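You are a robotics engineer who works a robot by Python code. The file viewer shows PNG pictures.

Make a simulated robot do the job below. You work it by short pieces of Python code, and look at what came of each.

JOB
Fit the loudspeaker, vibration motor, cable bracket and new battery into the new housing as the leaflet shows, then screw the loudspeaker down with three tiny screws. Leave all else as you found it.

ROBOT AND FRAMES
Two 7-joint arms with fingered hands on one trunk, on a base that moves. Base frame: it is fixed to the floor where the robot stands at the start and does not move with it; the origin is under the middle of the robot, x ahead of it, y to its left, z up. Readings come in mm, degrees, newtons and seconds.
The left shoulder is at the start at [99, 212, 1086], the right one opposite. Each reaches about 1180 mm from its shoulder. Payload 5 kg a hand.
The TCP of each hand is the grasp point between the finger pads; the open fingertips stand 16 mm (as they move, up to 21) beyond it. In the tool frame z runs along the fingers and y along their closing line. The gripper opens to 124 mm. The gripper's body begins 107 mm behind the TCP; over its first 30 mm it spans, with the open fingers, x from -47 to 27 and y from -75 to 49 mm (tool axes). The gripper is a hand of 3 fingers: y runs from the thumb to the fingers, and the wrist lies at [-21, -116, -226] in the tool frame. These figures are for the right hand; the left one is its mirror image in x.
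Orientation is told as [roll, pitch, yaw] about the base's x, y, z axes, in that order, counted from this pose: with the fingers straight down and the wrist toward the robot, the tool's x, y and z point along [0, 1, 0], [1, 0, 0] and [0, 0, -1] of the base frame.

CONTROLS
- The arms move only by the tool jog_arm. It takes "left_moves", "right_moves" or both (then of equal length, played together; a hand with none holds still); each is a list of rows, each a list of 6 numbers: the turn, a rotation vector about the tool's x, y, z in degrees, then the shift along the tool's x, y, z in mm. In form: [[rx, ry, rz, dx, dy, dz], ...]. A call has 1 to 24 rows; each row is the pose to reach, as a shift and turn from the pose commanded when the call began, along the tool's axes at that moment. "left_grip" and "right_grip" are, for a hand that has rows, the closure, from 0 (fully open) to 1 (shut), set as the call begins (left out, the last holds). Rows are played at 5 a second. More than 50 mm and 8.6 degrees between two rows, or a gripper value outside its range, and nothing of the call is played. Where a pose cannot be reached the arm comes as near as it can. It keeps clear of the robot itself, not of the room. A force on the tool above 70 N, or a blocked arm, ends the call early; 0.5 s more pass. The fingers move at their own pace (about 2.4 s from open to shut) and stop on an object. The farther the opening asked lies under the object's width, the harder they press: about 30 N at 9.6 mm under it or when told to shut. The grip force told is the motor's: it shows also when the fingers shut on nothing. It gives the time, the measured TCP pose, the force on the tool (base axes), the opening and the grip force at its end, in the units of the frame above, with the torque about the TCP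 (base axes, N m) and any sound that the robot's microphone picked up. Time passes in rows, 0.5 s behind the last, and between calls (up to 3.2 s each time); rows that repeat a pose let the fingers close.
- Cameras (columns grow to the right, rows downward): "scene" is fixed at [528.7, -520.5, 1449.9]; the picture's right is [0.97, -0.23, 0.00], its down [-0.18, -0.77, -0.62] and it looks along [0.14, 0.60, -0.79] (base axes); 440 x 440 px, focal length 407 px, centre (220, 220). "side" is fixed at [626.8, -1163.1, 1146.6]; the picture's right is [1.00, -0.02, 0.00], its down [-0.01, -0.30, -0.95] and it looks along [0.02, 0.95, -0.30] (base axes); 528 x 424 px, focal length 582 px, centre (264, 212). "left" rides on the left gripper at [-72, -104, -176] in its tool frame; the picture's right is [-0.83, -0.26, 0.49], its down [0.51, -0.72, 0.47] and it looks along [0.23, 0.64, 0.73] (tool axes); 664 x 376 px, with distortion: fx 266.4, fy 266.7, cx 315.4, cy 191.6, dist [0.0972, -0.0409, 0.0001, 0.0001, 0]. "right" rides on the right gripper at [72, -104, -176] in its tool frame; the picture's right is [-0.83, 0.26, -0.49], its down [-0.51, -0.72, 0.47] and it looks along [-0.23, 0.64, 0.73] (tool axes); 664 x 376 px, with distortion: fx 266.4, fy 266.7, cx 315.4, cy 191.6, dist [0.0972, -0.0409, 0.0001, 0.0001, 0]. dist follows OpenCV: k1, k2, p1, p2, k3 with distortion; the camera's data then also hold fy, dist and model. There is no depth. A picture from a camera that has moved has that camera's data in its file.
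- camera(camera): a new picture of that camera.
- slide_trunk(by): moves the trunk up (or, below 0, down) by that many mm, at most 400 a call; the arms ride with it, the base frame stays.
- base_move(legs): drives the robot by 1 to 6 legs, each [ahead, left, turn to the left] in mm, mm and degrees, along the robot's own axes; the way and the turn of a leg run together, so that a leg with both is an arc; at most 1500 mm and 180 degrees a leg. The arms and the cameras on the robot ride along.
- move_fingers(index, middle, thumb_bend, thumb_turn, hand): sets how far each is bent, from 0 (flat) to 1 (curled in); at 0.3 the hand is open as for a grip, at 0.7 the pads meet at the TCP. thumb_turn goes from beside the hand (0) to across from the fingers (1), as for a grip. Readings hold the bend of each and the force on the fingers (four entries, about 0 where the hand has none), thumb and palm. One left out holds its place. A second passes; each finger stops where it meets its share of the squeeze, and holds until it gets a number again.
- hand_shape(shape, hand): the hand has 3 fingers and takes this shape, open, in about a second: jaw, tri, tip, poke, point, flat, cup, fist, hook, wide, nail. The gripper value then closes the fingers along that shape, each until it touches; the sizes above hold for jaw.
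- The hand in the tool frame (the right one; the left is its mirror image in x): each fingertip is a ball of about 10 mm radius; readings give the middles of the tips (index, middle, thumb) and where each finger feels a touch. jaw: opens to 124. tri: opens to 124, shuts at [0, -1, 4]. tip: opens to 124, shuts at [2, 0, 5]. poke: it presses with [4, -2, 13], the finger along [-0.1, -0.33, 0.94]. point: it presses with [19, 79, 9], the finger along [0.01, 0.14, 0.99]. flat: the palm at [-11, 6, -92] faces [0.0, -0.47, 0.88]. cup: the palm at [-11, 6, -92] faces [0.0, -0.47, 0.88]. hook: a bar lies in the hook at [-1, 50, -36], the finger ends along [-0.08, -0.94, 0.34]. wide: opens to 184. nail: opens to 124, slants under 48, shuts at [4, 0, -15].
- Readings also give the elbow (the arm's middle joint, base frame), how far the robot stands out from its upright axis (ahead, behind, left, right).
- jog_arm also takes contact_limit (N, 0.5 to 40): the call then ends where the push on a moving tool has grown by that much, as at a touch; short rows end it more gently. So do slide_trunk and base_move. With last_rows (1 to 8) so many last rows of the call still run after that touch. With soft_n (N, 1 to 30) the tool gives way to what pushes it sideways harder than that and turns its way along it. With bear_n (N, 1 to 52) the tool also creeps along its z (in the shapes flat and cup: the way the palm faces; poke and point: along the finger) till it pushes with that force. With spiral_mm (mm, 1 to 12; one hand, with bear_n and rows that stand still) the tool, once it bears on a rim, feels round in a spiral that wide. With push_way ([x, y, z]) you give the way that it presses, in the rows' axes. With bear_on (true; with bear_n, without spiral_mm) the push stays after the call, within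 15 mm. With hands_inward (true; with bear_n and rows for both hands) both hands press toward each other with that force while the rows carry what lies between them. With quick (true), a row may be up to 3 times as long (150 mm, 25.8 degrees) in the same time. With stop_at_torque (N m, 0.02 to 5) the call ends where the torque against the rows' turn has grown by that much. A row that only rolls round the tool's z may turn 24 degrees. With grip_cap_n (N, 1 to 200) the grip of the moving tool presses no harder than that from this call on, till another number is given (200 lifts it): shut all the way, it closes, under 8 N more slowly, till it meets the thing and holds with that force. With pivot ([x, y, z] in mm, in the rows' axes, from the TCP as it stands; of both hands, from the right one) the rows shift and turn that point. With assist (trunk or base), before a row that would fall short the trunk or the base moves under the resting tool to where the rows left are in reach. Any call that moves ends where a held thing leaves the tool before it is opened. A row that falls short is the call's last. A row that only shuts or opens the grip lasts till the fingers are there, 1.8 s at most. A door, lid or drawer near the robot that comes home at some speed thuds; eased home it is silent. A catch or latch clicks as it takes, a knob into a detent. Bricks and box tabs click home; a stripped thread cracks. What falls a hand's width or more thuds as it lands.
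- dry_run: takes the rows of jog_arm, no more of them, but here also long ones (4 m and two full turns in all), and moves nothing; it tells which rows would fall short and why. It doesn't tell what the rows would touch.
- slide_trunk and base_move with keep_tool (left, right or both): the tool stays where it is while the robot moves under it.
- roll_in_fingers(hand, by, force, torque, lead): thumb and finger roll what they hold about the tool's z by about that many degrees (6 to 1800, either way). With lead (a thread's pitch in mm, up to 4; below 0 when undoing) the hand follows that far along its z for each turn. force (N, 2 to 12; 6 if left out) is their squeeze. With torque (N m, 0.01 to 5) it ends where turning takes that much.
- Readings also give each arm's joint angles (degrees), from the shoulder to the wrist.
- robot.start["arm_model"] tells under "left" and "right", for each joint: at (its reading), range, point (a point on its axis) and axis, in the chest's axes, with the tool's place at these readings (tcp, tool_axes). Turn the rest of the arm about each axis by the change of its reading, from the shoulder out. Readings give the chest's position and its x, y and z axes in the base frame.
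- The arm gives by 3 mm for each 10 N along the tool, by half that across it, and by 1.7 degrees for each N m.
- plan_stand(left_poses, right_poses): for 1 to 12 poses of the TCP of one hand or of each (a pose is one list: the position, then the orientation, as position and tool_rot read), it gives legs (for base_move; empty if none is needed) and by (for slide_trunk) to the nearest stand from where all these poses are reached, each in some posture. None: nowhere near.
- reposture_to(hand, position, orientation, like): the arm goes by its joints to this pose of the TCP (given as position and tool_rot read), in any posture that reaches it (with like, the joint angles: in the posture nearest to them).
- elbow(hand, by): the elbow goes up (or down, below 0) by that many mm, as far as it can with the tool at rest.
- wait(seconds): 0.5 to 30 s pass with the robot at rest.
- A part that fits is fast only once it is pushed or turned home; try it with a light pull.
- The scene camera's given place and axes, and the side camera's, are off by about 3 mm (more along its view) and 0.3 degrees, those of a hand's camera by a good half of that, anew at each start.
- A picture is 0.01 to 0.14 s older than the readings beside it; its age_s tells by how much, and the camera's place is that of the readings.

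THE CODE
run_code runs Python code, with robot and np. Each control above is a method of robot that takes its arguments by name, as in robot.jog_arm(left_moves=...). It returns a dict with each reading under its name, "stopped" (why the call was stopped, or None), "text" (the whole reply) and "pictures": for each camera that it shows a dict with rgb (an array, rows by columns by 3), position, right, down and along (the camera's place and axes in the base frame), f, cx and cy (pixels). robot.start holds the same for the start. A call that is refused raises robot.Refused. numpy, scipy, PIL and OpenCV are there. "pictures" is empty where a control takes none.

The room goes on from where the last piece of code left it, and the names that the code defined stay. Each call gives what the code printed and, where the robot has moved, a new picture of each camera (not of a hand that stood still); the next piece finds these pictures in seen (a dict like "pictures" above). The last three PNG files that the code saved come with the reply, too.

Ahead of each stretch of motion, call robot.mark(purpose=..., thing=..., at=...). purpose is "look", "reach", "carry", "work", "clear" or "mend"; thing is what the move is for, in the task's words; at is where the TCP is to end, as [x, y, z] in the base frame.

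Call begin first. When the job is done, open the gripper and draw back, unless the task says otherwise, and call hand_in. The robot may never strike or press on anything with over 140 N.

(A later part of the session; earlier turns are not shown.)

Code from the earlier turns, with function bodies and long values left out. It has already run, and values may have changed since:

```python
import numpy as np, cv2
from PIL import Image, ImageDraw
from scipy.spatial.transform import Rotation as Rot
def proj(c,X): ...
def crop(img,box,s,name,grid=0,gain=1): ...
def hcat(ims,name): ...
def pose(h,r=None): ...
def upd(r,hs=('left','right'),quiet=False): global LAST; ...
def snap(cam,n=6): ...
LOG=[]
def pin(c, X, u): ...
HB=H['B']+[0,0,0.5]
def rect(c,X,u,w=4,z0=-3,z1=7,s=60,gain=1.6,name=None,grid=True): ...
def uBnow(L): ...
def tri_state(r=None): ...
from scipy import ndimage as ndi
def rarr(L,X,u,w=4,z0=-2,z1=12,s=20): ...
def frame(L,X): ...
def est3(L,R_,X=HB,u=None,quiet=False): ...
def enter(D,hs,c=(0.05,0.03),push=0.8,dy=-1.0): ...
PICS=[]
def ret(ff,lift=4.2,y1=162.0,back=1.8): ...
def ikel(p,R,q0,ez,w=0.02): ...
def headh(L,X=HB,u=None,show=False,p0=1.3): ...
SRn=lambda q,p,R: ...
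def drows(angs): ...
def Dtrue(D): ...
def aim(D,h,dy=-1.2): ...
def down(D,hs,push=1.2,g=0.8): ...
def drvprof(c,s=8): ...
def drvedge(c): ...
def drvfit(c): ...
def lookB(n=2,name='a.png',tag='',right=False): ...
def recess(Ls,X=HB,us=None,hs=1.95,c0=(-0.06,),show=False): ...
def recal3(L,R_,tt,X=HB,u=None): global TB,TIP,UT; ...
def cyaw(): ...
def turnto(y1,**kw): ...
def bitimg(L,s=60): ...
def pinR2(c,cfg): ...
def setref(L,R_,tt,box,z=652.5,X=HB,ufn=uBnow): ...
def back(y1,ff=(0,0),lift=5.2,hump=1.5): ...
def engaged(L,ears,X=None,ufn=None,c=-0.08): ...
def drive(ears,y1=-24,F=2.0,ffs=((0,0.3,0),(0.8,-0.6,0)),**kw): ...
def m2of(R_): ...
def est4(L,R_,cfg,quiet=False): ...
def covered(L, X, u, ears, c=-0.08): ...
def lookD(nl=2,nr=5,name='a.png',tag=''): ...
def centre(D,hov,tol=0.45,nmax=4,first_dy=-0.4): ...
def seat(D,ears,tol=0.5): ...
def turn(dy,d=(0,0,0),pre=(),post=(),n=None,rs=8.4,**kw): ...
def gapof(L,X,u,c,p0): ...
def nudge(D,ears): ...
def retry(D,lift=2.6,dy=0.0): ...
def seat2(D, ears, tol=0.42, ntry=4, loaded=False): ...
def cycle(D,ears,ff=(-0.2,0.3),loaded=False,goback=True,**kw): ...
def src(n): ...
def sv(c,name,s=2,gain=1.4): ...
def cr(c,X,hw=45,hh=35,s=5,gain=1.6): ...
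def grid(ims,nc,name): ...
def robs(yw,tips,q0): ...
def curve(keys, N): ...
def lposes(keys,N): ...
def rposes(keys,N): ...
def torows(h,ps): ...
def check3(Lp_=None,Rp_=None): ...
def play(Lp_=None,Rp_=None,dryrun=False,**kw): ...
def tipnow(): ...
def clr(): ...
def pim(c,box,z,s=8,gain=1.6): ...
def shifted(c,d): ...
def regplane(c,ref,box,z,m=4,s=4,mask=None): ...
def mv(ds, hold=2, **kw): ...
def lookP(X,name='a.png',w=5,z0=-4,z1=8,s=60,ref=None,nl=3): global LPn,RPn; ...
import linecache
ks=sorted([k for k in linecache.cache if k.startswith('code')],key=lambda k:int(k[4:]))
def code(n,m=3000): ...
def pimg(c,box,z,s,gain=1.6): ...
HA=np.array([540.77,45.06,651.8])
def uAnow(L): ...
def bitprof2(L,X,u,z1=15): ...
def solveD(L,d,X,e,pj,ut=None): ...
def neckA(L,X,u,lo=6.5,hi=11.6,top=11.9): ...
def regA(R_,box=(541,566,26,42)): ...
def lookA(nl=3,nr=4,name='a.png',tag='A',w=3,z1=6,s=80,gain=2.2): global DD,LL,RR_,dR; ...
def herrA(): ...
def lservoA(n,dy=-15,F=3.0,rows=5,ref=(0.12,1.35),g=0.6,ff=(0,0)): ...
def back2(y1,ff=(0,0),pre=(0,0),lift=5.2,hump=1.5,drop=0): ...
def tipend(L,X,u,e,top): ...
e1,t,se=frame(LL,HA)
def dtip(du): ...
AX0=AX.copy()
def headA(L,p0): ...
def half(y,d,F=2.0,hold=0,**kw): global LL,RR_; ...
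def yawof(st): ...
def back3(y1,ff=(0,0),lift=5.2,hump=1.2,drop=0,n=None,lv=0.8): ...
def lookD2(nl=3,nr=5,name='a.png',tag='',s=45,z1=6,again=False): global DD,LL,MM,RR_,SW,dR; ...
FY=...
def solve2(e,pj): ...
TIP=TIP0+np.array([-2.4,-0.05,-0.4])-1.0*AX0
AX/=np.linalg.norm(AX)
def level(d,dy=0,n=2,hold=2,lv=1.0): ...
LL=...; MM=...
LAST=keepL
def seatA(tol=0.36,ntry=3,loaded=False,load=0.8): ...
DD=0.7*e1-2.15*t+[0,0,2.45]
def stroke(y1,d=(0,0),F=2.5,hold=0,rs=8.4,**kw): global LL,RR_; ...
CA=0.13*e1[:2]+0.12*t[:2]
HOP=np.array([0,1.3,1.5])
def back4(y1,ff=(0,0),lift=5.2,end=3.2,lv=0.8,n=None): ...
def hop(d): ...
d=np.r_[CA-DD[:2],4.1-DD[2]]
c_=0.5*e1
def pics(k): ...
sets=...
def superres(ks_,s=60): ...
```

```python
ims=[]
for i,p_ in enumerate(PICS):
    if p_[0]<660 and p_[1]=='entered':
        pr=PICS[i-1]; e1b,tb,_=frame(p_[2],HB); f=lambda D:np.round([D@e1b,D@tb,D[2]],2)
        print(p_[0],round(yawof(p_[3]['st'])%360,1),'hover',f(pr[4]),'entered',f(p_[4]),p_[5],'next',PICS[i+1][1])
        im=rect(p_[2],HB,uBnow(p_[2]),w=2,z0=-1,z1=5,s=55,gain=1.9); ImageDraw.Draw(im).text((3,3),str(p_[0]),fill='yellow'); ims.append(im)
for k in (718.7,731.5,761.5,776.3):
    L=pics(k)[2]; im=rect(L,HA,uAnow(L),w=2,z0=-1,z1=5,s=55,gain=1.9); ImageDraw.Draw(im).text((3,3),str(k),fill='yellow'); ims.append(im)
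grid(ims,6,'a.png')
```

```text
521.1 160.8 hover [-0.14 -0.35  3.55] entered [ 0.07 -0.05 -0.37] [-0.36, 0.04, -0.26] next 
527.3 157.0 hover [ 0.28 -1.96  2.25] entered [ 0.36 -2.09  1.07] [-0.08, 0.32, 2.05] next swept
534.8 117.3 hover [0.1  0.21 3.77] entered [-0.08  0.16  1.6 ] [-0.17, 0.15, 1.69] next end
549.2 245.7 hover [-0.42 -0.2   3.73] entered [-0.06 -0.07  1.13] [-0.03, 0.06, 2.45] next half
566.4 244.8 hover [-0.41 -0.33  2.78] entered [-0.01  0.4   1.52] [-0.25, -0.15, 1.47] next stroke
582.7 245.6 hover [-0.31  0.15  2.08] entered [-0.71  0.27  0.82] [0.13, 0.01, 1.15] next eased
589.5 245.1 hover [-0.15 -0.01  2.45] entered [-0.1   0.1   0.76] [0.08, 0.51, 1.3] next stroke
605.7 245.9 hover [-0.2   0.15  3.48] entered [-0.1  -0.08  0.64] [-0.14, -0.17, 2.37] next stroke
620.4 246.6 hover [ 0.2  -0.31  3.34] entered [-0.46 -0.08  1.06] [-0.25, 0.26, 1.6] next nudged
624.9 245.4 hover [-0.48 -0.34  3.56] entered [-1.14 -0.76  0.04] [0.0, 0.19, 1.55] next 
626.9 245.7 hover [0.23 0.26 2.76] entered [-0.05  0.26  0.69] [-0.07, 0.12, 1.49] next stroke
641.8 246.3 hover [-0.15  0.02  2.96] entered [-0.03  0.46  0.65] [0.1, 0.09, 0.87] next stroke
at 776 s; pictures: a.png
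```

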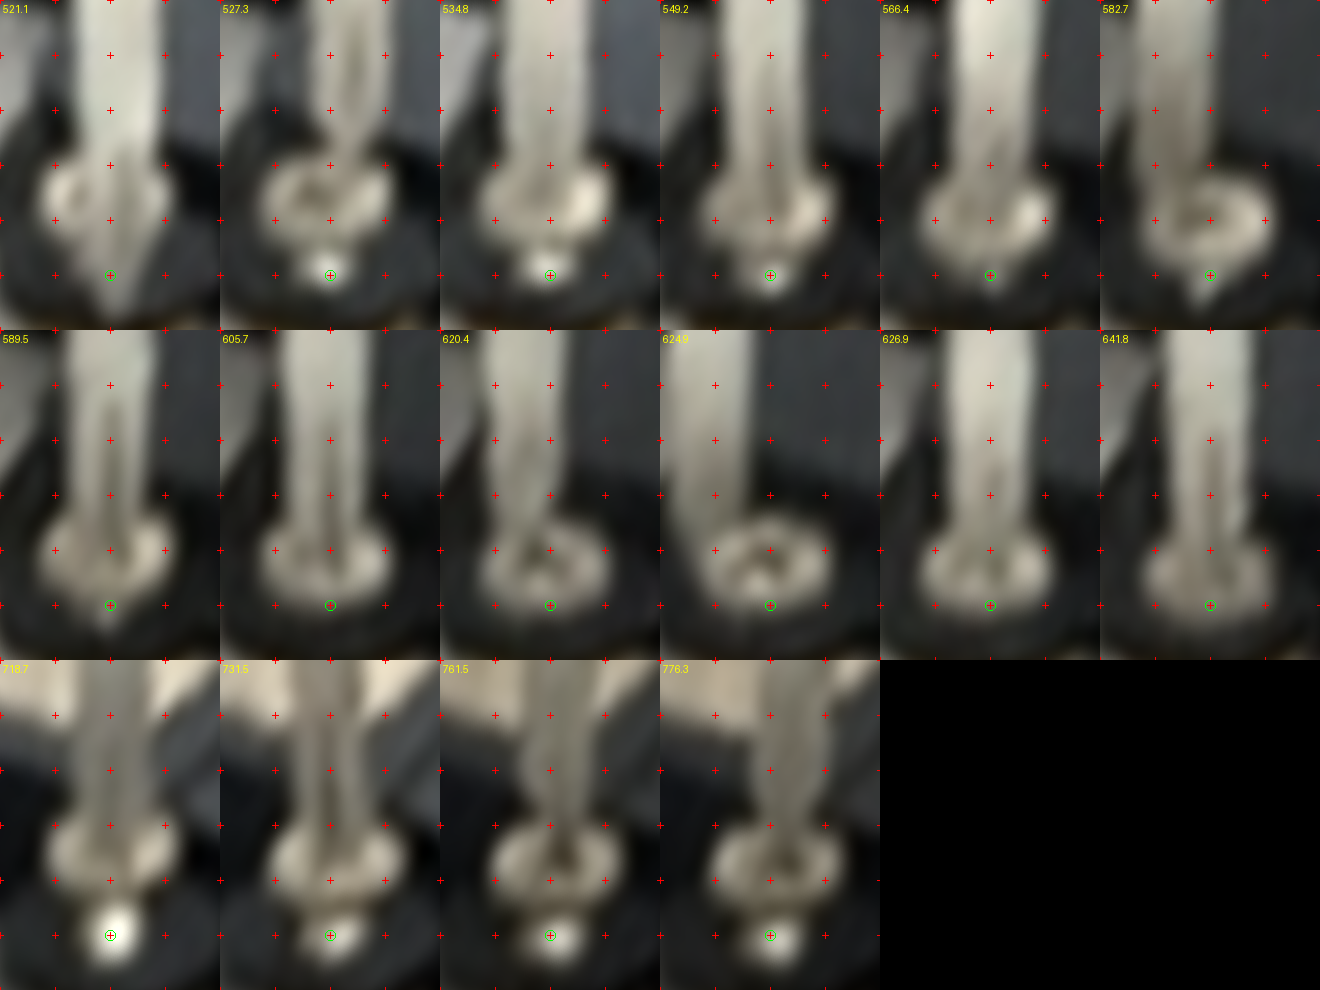

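```python
out=[]
for i,p_ in enumerate(PICS):
    if 500<p_[0]<660 and p_[4] is not None and p_[4][2]>2.7:
        hs_=1.95-(p_[0]-520)/135*1.15 if p_[0]>520 else 1.95
        out.append((p_[0],round(yawof(p_[3]['st'])%360),recess([p_[2]],HB,[uBnow(p_[2])],hs=hs_)))
for o in out: print(o[0],o[1],float(o[2][0]),o[2][1],end=' | ')
print(); 
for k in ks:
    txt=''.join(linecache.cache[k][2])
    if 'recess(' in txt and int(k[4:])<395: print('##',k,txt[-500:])
```

```text
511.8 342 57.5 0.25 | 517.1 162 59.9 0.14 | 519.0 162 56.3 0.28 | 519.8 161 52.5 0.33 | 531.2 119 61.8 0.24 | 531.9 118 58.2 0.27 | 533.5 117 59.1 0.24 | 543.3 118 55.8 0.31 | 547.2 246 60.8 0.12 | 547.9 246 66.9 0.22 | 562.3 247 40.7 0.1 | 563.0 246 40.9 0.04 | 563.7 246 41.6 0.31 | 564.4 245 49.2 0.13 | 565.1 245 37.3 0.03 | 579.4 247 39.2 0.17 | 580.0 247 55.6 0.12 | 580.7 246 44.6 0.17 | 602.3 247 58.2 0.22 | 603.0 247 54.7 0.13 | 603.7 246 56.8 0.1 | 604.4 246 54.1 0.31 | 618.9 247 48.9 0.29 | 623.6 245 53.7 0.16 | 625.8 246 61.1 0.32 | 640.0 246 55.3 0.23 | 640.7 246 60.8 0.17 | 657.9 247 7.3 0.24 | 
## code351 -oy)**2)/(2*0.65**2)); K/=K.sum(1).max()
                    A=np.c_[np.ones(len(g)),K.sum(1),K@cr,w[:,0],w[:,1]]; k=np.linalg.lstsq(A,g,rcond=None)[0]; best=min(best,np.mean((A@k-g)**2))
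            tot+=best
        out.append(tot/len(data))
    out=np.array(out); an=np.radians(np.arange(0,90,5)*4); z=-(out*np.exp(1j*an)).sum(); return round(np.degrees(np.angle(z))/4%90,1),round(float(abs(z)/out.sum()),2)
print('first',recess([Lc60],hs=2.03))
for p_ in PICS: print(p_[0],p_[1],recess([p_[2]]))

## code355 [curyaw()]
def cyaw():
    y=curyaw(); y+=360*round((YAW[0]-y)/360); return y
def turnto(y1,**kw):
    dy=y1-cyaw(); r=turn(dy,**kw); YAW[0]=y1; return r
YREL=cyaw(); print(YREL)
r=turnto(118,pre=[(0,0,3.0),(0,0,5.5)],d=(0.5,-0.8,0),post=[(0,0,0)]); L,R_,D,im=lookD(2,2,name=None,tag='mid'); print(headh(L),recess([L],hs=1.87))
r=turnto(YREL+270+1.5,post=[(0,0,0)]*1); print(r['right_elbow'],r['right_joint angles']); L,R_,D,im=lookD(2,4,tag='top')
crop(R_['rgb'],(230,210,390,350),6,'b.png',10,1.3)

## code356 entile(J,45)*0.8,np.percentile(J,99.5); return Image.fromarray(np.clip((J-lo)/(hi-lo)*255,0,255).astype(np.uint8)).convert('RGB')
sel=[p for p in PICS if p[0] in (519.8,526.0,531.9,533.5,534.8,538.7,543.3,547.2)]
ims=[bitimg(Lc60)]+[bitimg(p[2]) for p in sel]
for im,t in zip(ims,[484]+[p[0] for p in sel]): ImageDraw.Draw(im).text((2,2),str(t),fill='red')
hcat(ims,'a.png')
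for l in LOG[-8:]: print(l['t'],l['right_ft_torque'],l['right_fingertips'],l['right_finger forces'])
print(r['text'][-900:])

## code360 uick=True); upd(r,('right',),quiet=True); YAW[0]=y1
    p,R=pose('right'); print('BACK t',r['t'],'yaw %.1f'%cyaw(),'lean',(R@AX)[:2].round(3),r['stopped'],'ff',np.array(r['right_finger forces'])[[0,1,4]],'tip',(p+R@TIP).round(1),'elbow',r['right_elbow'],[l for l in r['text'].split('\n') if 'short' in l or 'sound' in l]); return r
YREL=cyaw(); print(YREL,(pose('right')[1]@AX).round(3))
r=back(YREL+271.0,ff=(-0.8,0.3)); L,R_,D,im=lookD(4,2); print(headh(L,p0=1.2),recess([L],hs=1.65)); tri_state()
at 776 s; pictures: none, as the robot has not moved
```

```python
Lq3=snap('left',16); ims=[]
for L in (pics(775.0)[2],Lq3,pics(760.4)[2],pics(761.5)[2],pics(718.7)[2],pics(731.5)[2]):
    ims.append(rect(L,HA,uAnow(L),w=3,z0=-1,z1=23,s=38,gain=1.7))
hcat(ims,'a.png')
ims=[rect(L,HA,uAnow(L),w=2,z0=0,z1=5,s=150,gain=2.4) for L in (pics(775.0)[2],Lq3)]; hcat(ims,'b.png')
for L in (pics(775.0)[2],Lq3):
    o=bitprof2(L,HA,uAnow(L),13)[::-1]; m=(o[:,0]>6)&(o[:,0]<12); print(np.round(o[m][::6,0],1)); print(np.round(o[m][::6,1]+o[m][::6,2]/2,2)); print(np.round(o[m][::6,1]-o[m][::6,2]/2,2)); print(np.round(o[m][::6,2],2))
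```

```text
[ 6.   6.3  6.6  6.9  7.2  7.5  7.8  8.1  8.4  8.7  9.   9.3  9.6  9.9 10.2 10.5 10.8 11.1 11.4 11.7]
[0.51 0.52 0.53 0.55 0.57 0.6  0.62 0.64 0.67 0.69 0.73 0.78 0.84 0.96 1.05 1.07 1.07 1.09 1.07 1.  ]
[-0.93 -0.89 -0.86 -0.83 -0.8  -0.78 -0.78 -0.78 -0.74 -0.71 -0.71 -0.73 -0.85 -1.02 -1.04 -1.   -0.91 -0.85 -0.82 -0.8 ]
[1.44 1.41 1.39 1.38 1.37 1.38 1.4  1.42 1.41 1.4  1.44 1.51 1.7  1.98 2.09 2.07 1.98 1.94 1.89 1.8 ]
[ 6.   6.3  6.6  6.9  7.2  7.5  7.8  8.1  8.4  8.7  9.   9.3  9.6  9.9 10.2 10.5 10.8 11.1 11.4 11.7]
[1.31 1.34 1.36 1.38 1.41 1.46 1.51 1.57 1.65 1.73 1.8  1.86 1.89 1.9  1.92 1.94 1.96 1.95 1.91 1.84]
[-0.07 -0.05 -0.02 -0.    0.05  0.05 -0.01 -0.04 -0.07 -0.1  -0.1  -0.2  -0.89 -0.89 -0.89 -0.06 -0.01  0.03  0.07  0.1 ]
[1.38 1.39 1.38 1.38 1.36 1.41 1.52 1.61 1.72 1.82 1.9  2.06 2.78 2.79 2.81 1.99 1.97 1.92 1.84 1.73]
at 776 s; pictures: a.png, b.png
```

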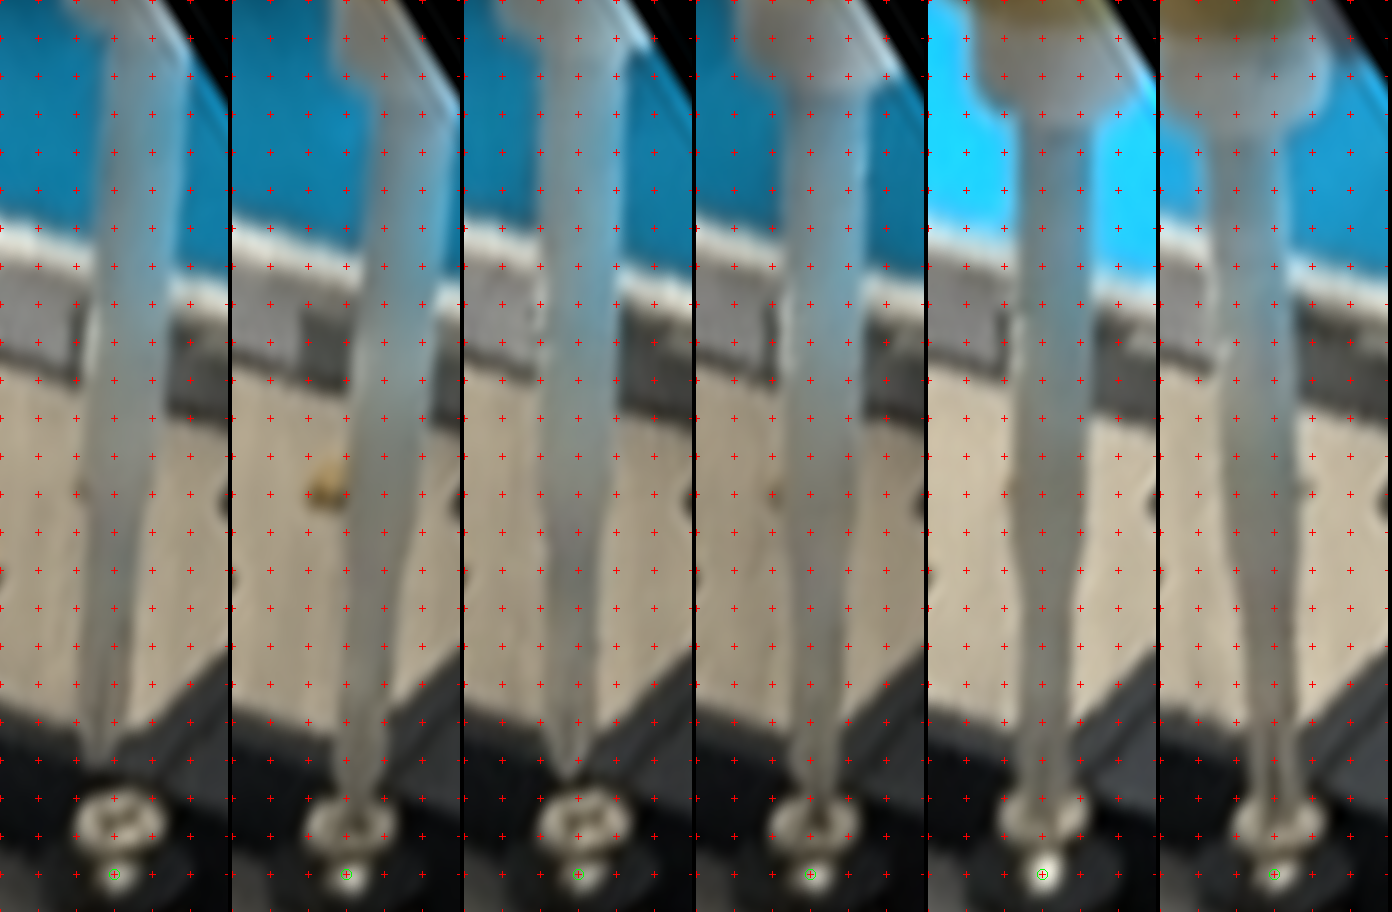

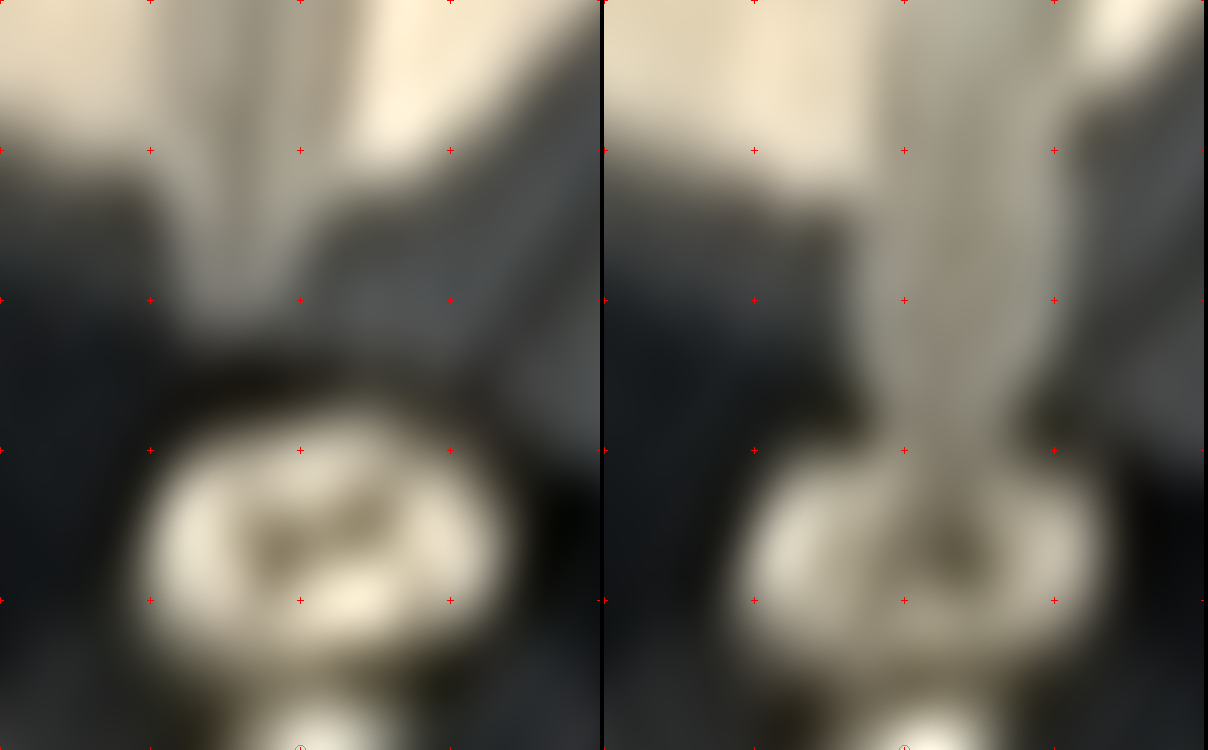

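```python
p,R=pose('right'); y=np.radians(cyaw()-114); md=np.array([np.cos(y),np.sin(y),0]); cur=(R@AX)*[1,1,0]
dl=(-0.05-cur@e1)*e1+(-0.55/44)*t; print(dl, cur)
AX=AX+R.T@dl; AX/=np.linalg.norm(AX); TIP=TIP+44*(R.T@dl); print(AX,TIP,(AX-AX0)*44)
CA=0.13*e1[:2]-0.3*t[:2]
def hopl(d,lv=1.0,dy=0,pre=None):
    p,R0_=pose('right'); E=np.cross(R0_@AX,[0,0,-1.])*lv; d=np.array(d,float); rows=[]
    seq=([(0,np.array([0,0,pre]))] if pre else [])+[(1,d+HOP+[0,0,max(-d[2],0)*0.5]),(1,d+0.5*HOP),(1,d),(1,d),(1,d)]
    for f,s_ in seq:
        Q=R0_.T@Rot.from_rotvec([0,0,np.radians(dy*f)]).as_matrix()@Rot.from_rotvec(E*f).as_matrix()@R0_
        rows.append([float(x) for x in np.r_[Rot.from_matrix(Q).as_rotvec(degrees=True),R0_.T@s_]])
    r=robot.jog_arm(right_moves=rows,pivot=[float(x) for x in TIP]); upd(r,('right',),quiet=True); p,R=pose('right')
    print('t',r['t'],'yaw %.1f'%cyaw(),'lean',(R@AX)[:2].round(3),r['stopped'],r.get('right_mean force'),np.array(r['right_finger forces'])[[0,1,4]],tipnow().round(1)); return r
r=hopl(-0.15*e1-0.42*t+[0,0,3.3],pre=3.2,dy=246.3-cyaw()); im=lookD2(6,6,s=70)
```

```text
[ 0.04  0.01 -0.  ] [ 0.    0.01 -0.  ]
[-0.17 -0.05  0.98] [-11.75  -0.21  46.57] [-0.74 -1.28 -0.18]
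t 777.6 yaw 246.3 lean [0. 0.] None [0.23, 0.18, -0.33] [2.3 1.9 2.5] [540.7  42.7 656.1]
   reg 0.92 m2 2.43 lean -0.008 tip 0.36 | e1 0.57 proj 4.07 t -1.04 h 4.24 xy [ 0.04 -1.18] swivel [ 1.27 -1.1 ]
at 778 s; pictures: scene, right, side, a.png
```

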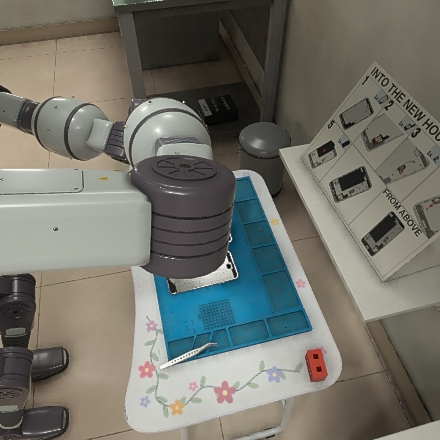

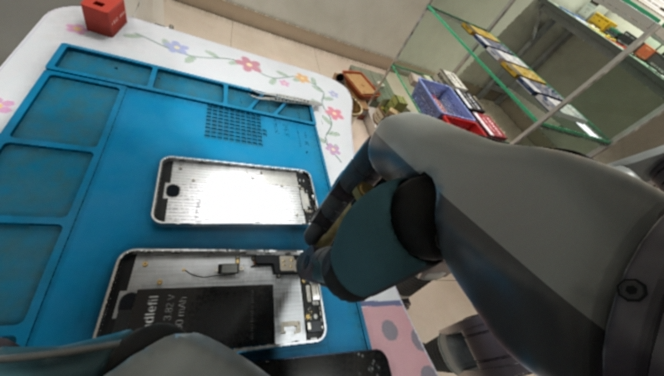

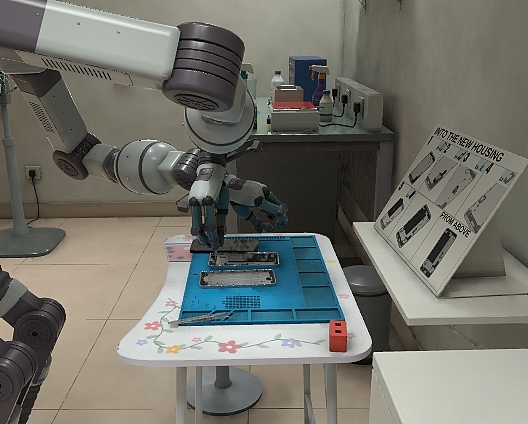

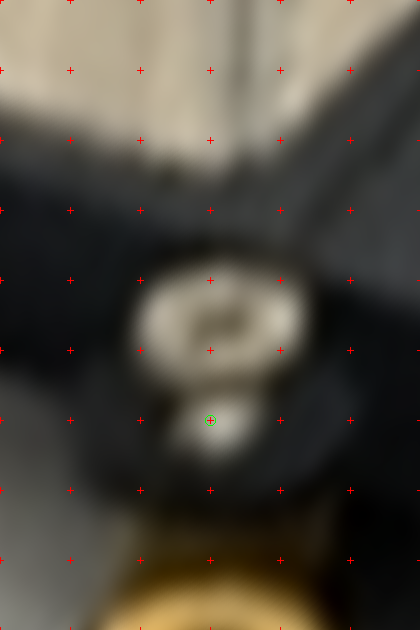

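```python
r=hop(np.r_[CA-DD[:2],3.7-DD[2]]); im=lookD2(6,6,s=70)
```

```text
t 778.7 None F [-0.18, -0.27, -0.08] ff [2.4 1.9 2.7] tip [541.2  45.1 654.4] []
   reg 0.93 m2 2.43 lean 0.000 tip 0.36 | e1 0.08 proj 3.16 t 0.28 h 4.05 xy [-0.21  0.2 ] swivel [ 1.26 -1.28]
at 779 s; pictures: scene, side, a.png
```

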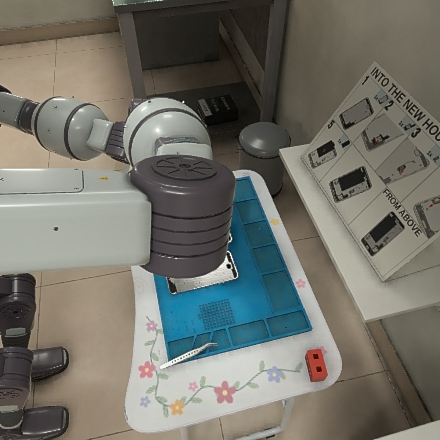

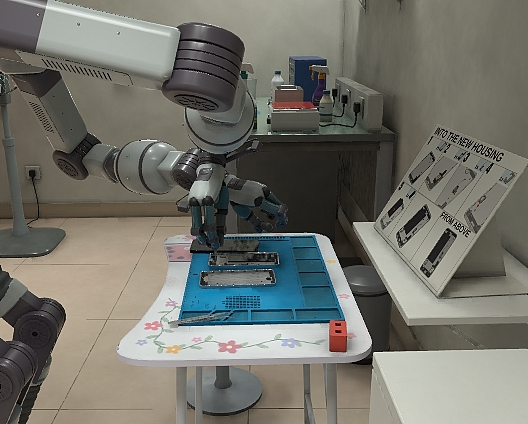

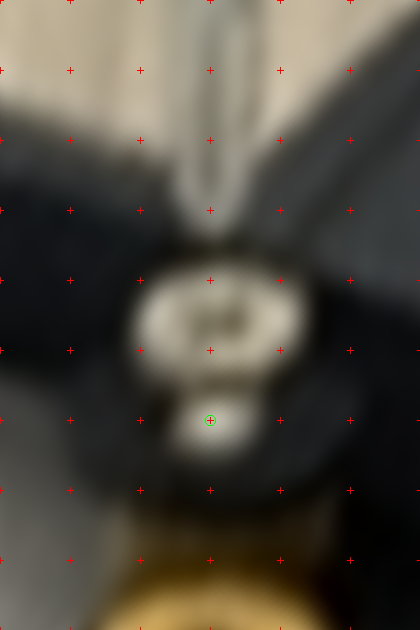

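```python
c_=-0.48*t+0.04*e1
r=mv([c_+[0,0,-0.9],c_+[0,0,-2.2],c_+[0,0,-3.3]],hold=3); im=lookD2(6,5,s=80)
```

```text
t 780.0 None F [0.55, 0.13, 1.83] ff [2.4 2.  2.8] tip [540.7  43.  654.1] []
   reg 0.93 m2 2.73 lean 0.015 tip 0.86 | e1 0.30 proj 1.87 t -0.09 h 2.22 xy [-0.22 -0.23] swivel [ 1.62 -0.82]
at 780 s; pictures: scene, side, a.png
```

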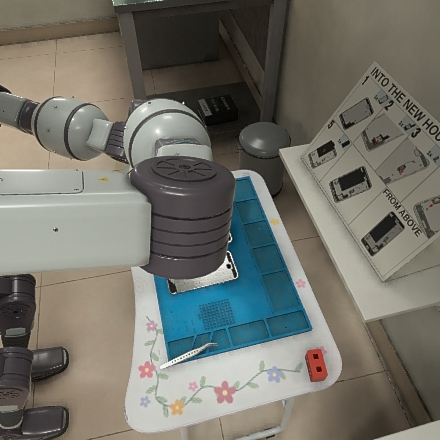

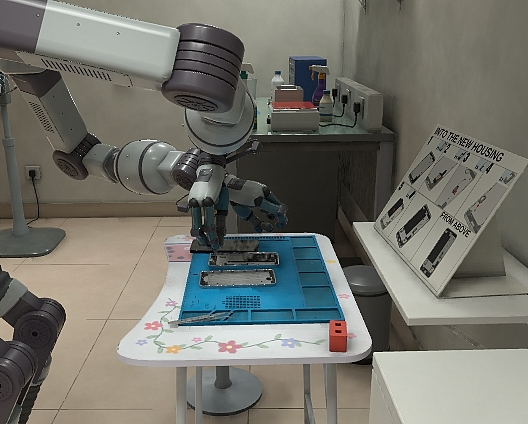

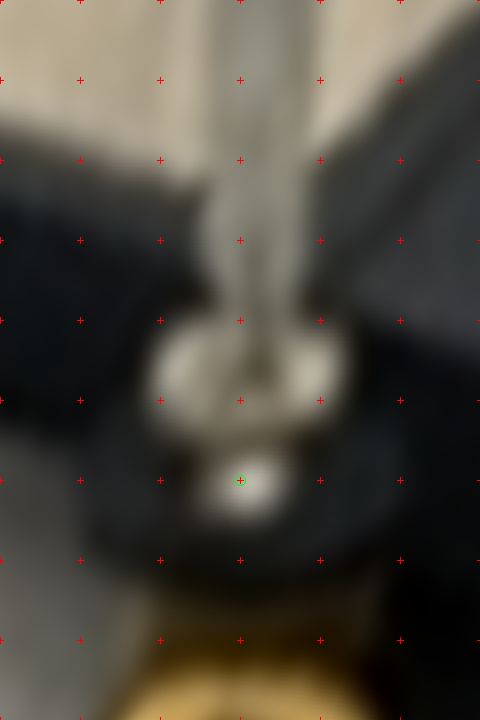

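```python
def headB(L,p0=1.33,c=0.13):
    u=uAnow(L); I,a,b=rarr(L,HA,u,w=3,z0=-5.5,z1=4,s=20); g=ndi.gaussian_filter(I[...,0],1.0)
    def edge(prof,lo,hi,sg):
        gr=sg*np.gradient(prof)*((b>lo)&(b<hi)); k=gr.argmax(); w=np.clip(gr-0.5*gr[k],0,None)*(abs(b-b[k])<0.5); return (w*b).sum()/w.sum()
    top=np.mean([edge(g[:,abs(a-c-s_*0.75)<0.15].mean(1),p0,p0+1.1,1) for s_ in (-1,1)]); bot=np.mean([edge(g[:,abs(a-c-s_*0.8)<0.15].mean(1),p0-1.2,p0,-1) for s_ in (-1,1)])
    col=g[:,abs(a-0.1)<0.7].mean(1); bt=edge(col,-3.2,-1.9,1); bb=edge(col,-5.3,-4.0,-1)
    return np.round([(top+bot)/2,(bt+bb)/2,(top+bot)/2-(bt+bb)/2],2)
for n,ks_ in dict(sets,third=(773.9,775.0,777.6,778.7),first0=(717.5,718.7,722.0,725.0),caught=(726.8,728.7,731.5)).items():
    v=np.array([headB(pics(k)[2]) for k in ks_]); print(n,v.mean(0).round(3),v.std(0).round(3),v[:,2])
grid([rect(pics(k)[2],HA,uAnow(pics(k)[2]),w=2,z0=-1,z1=3,s=75,gain=2.0) for k in (736.5,737.4,738.1,749.8,751.9,757.6,760.4,773.9,775.0,777.6,778.7,780.0)],4,'a.png')
```

```text
first [ 1.34 -3.43  4.77] [0.03 0.   0.03] [4.74 4.81 4.75]
second [ 1.37 -3.42  4.8 ] [0.02 0.02 0.02] [4.78 4.81 4.81 4.77 4.77 4.79 4.79 4.8  4.82 4.8  4.81 4.82 4.79 4.8 ]
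third [ 1.38 -3.43  4.8 ] [0.01 0.01 0.03] [4.86 4.78 4.78 4.79]
first0 [ 1.54 -3.44  4.97] [0.01 0.   0.01] [4.97 4.98 4.97 4.98]
caught [ 1.34 -3.43  4.77] [0.02 0.02 0.02] [4.79 4.77 4.75]
at 780 s; pictures: a.png
```

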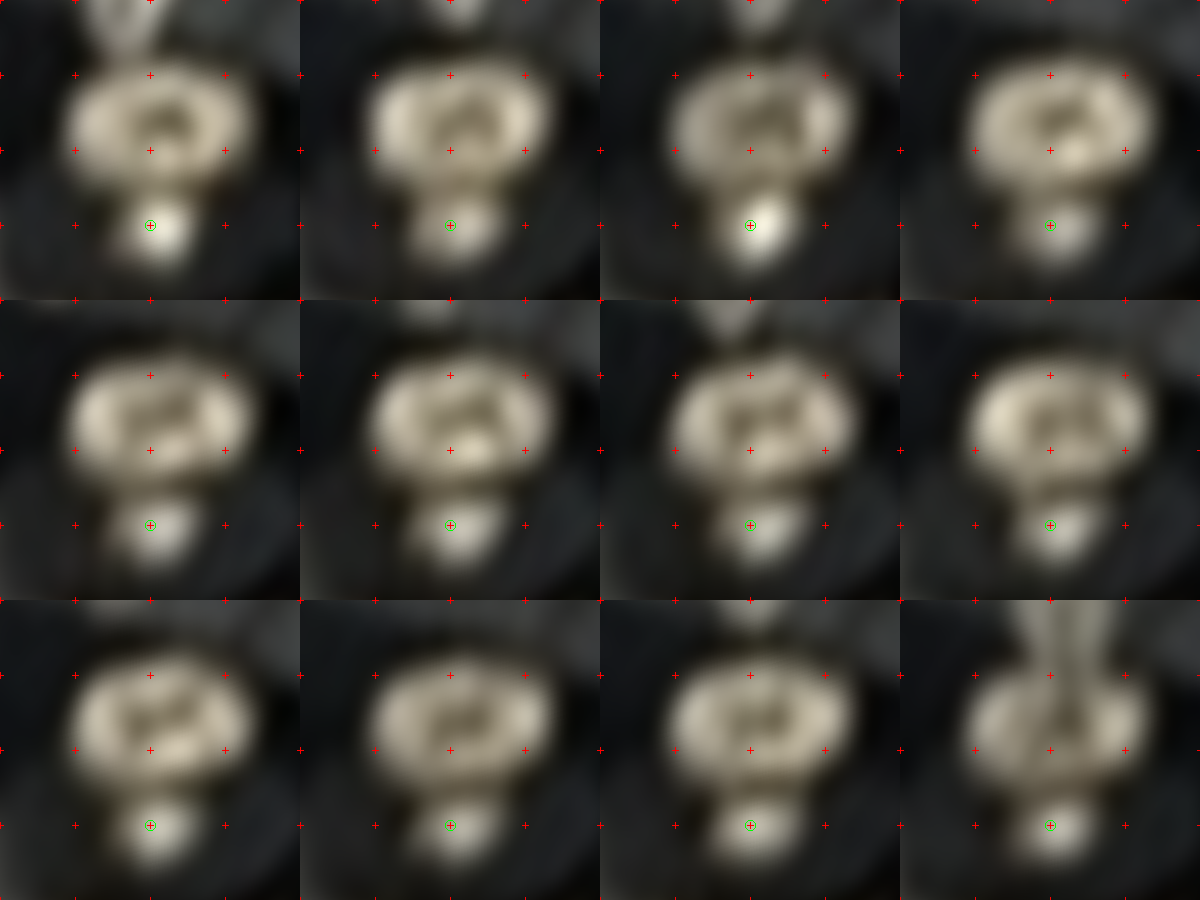

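```python
ims=[]
for k in range(4):
    y0=cyaw(); y=np.radians(y0-114); md=np.array([np.cos(y),np.sin(y),0]); d=np.r_[0.7*(FY(y0-14)-FY(y0)),0]+md*np.clip((MM-2.43)*1.0,-0.6,0.6)+[0,0,0.25*(LAST['right_mean force'][2]+0.3-1.8)]
    r=turn(-14,d=d,n=4,post=[(0,0,0)]*2); ims.append(lookD2(4,3,s=55,name=None)); e,pj,ln=neckA(LL,HA,uAnow(LL)); print('      neck',round(e,2),round(pj,2),headB(LL))
    if pj<1.35 or abs(e-0.13)>0.45: break
hcat(ims,'a.png')
```

```text
t 781.4 yaw 232.3 lean [ 0. -0.] None F [-0.01, 0.2, -0.19] ff [1.9 1.4 2.1] tip [542.2  43.8 653.2] []
   reg 0.9 m2 2.36 lean 0.020 tip 0.85 | e1 0.28 proj 1.97 t 0.13 h 2.50 xy [-0.3  -0.03] swivel [ 1.18 -2.31]
      neck 0.28 1.97 [ 1.34 -3.46  4.8 ]
t 782.8 yaw 218.2 lean [ 0.01 -0.  ] None F [0.1, 0.29, -0.34] ff [2.  1.4 2.1] tip [540.8  44.8 652.1] []
   reg 0.82 m2 1.85 lean 0.015 tip 0.96 | e1 0.16 proj 1.82 t -0.58 h 1.81 xy [ 0.16 -0.59] swivel [ 0.56 -1.97]
      neck 0.16 1.82 [ 1.3  -3.49  4.78]
t 784.2 yaw 204.2 lean [ 0. -0.] None F [0.08, 0.3, -0.45] ff [2.  1.4 2.1] tip [540.5  44.5 649.7] []
   reg 0.77 m2 2.15 lean 0.015 tip 0.89 | e1 -0.41 proj 1.62 t -0.25 h 1.80 xy [ 0.48 -0.01] swivel [ 0.92 -1.99]
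      neck -0.41 1.62 [ 1.31 -3.47  4.78]
at 784 s; pictures: scene, right, side, a.png
```

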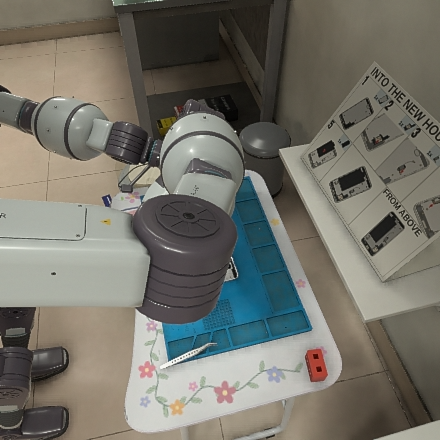

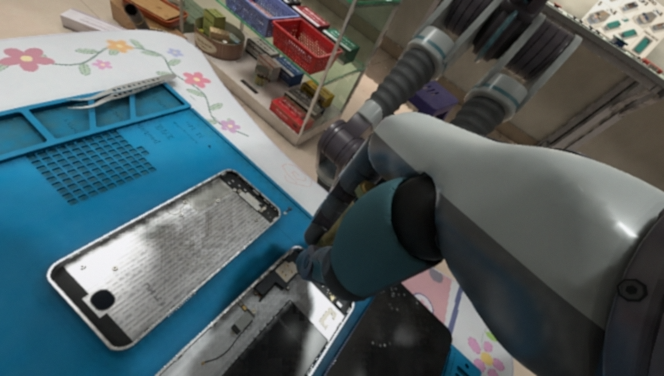

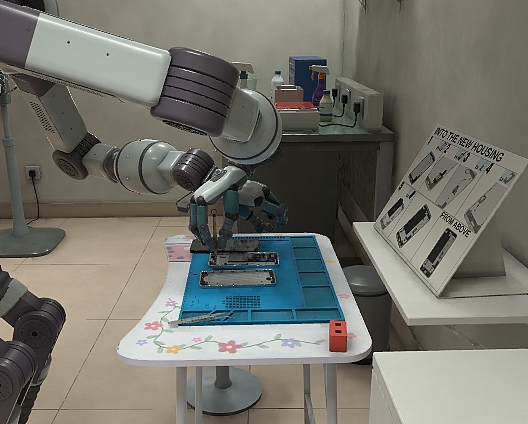

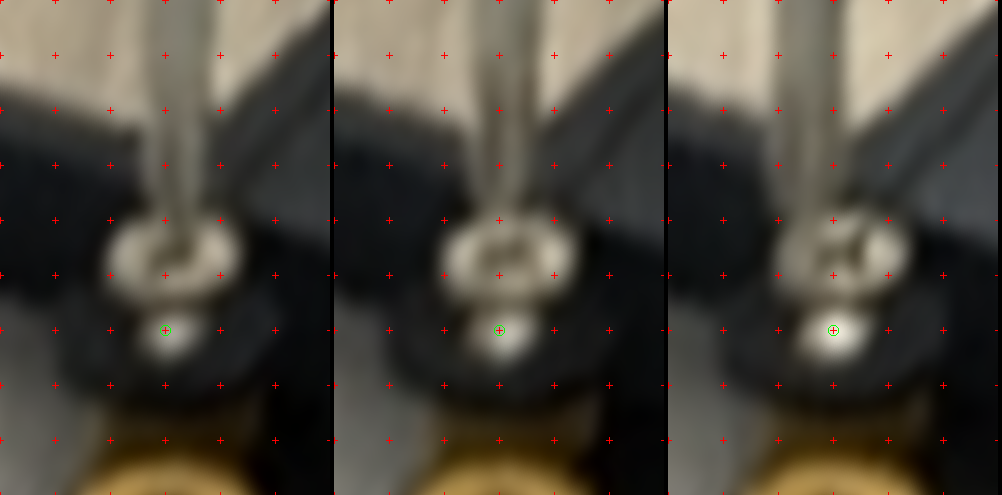

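```python
tri_state(); 
for r in LOG[-7:]: print(r['t'],r['right_position'],r['right_fingertips'],r.get('right_touch'),r['right_bend'],r['right_finger forces'],r['right_width'],r.get('right_mean force'))
print(LAST['text'][:1800])
ims=[]
for k in (778.7,780.0,781.4,782.8,784.2):
    p_=pics(k); I=np.asarray(p_[3]['rgb'],float)[170:285,285:385]; im=Image.fromarray((255*np.clip(I/np.percentile(I,90),0,1)**0.7).astype(np.uint8)).resize((280,322),Image.BICUBIC); ImageDraw.Draw(im).text((3,3),str(k),fill='red'); ims.append(im)
hcat(ims,'a.png'); Sd=snap('side',8); crop(Sd['rgb'],(175,170,265,275),9,'b.png',gain=1.5); sv(snap('left',4),'c.png')
```

```text
centre [-3.4  2.1] gaps im,mt,ti [105. 116. 139.] ff [2.  1.4 2.1] normal [-0.17 -0.06  0.98]
776.3 [542.0, 44.0, 700.5] [[2.9, 13.5, 4.8], [-16.6, 5.3, 0.9], [-0.4, -11.4, 2.8]] [[-0.2, 5.5, 4.0], [-7.3, 3.4, 2.5], [-1.3, -1.6, 3.2]] [0.67, 0.72, 0.69, 1.0] [2.3, 1.9, 0.0, 0.1, 2.7, 0.1] 8.8 [-0.05, -0.09, 2.68]
777.6 [544.8, 43.3, 704.0] [[2.9, 13.5, 4.8], [-16.6, 5.3, 0.9], [-0.4, -11.4, 2.8]] [[-0.5, 6.0, 3.0], [-8.0, 2.8, 2.6], [-1.8, -2.1, 3.5]] [0.67, 0.72, 0.69, 1.0] [2.3, 1.9, 0.1, 0.1, 2.5, 0.0] 8.8 [0.23, 0.18, -0.33]
778.7 [545.3, 45.7, 702.3] [[2.9, 13.5, 4.8], [-16.6, 5.3, 0.9], [-0.4, -11.4, 2.8]] [[-0.6, 5.2, 4.4], [-8.4, 2.9, 2.2], [-1.7, -2.5, 3.1]] [0.67, 0.72, 0.69, 1.0] [2.4, 1.9, 0.0, 0.0, 2.7, 0.1] 8.8 [-0.18, -0.27, -0.08]
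780.0 [544.8, 43.6, 702.0] [[2.9, 13.5, 4.8], [-16.6, 5.3, 0.9], [-0.4, -11.4, 2.8]] [[-1.1, 5.4, 2.9], [-8.0, 3.5, 3.4], [-2.1, -2.6, 4.2]] [0.67, 0.72, 0.69, 1.0] [2.4, 2.0, 0.1, 0.0, 2.8, 0.0] 8.8 [0.55, 0.13, 1.83]
781.4 [546.3, 43.6, 701.1] [[2.9, 13.5, 4.8], [-16.6, 5.3, 0.9], [-0.4, -11.4, 2.8]] [[-0.9, 6.1, 3.7], [-8.0, 3.1, 3.1], [-2.2, -1.4, 3.6]] [0.67, 0.72, 0.69, 1.0] [1.9, 1.4, 0.1, 0.0, 2.1, 0.0] 8.5 [-0.01, 0.2, -0.19]
782.8 [544.5, 43.6, 700.0] [[2.9, 13.5, 4.8], [-16.6, 5.3, 0.9], [-0.4, -11.4, 2.8]] [[-0.4, 5.3, 4.0], [-8.4, 3.7, 2.1], [-2.5, -2.4, 2.9]] [0.67, 0.72, 0.69, 1.0] [2.0, 1.4, 0.0, 0.0, 2.1, 0.0] 8.5 [0.1, 0.29, -0.34]
784.2 [544.1, 42.4, 697.6] [[2.9, 13.5, 4.8], [-16.6, 5.3, 0.9], [-0.4, -11.4, 2.8]] [[-1.1, 6.2, 4.4], [-7.6, 3.2, 2.9], [-2.0, -2.1, 4.4]] [0.67, 0.72, 0.69, 1.0] [2.0, 1.4, 0.0, 0.0, 2.1, 0.0] 8.5 [0.08, 0.3, -0.45]
t: 784.2
left_position: [686.2, 157.6, 691.8]
left_tool_rot: [32.0, -26.3, -47.4]
left_wrist_force: [-0.3, -0.6, 0.0]
left_mean force: [0.37, 0.38, -0.12]
left_ft_torque: [-0.02, -0.03, 0.0]
left_width: 20.5
left_grasp_force: 0.0
left_shape: nail
left_bend: [0.72, 0.93, 0.5, 1.0]
left_finger forces: [0.0, 0.0, 0.0, 0.0, 0.0, 0.0]
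left_fingertips: [[-4.4, 19.5, -13.8], [13.0, -4.4, -57.5], [-2.8, -22.1, -15.9]]
left_joint angles: [32.7, 38.7, -30.1, 116.9, -1.3, -31.7, 7.5]
left_elbow: [127.0, 491.8, 806.1]
right_position: [544.1, 42.4, 697.6]
right_tool_rot: [10.1, -3.1, -156.1]
right_wrist_force: [0.5, 0.1, -0.1]
right_mean force: [0.08, 0.3, -0.45]
right_ft_torque: [0.02, -0.02, -0.01]
right_width: 8.5
right_grasp_force: 3.0
right_shape: fingers
right_bend: [0.67, 0.72, 0.69, 1.0]
right_finger forces: [2.0, 1.4, 0.0, 0.0, 2.1, 0.0]
right_fingertips: [[2.9, 13.5, 4.8], [-16.6, 5.3, 0.9], [-0.4, -11.4, 2.8]]
right_touch: [[-1.1, 6.2, 4.4], [-7.6, 3.2, 2.9], [-2.0, -2.1, 4.4]]
right_joint angles: [105.5, 9.7, -105.2, 86.6, 103.8, -102.0, -121.1]
right_elbow: [539.7, -257.9, 1057.8]
right joints allow a turn about the tool's z of: [220.0, -70.0]
trunk travel left (down, up): [-385.0, 179.0]
robot x, y, heading: [3.0, -4.3, -0.1]
stands out: [725.0, 276.0, 592.0, 339.0]
chest position: [64.0, 0.9, 1199.8]
chest axes: [[0.8602, -0.0002, -0.5099], [0.0, 1.0, -0.0003], [0.5099, 0.0003, 0.8602]]
at 784 s; pictures: a.png, b.png, c.png
```

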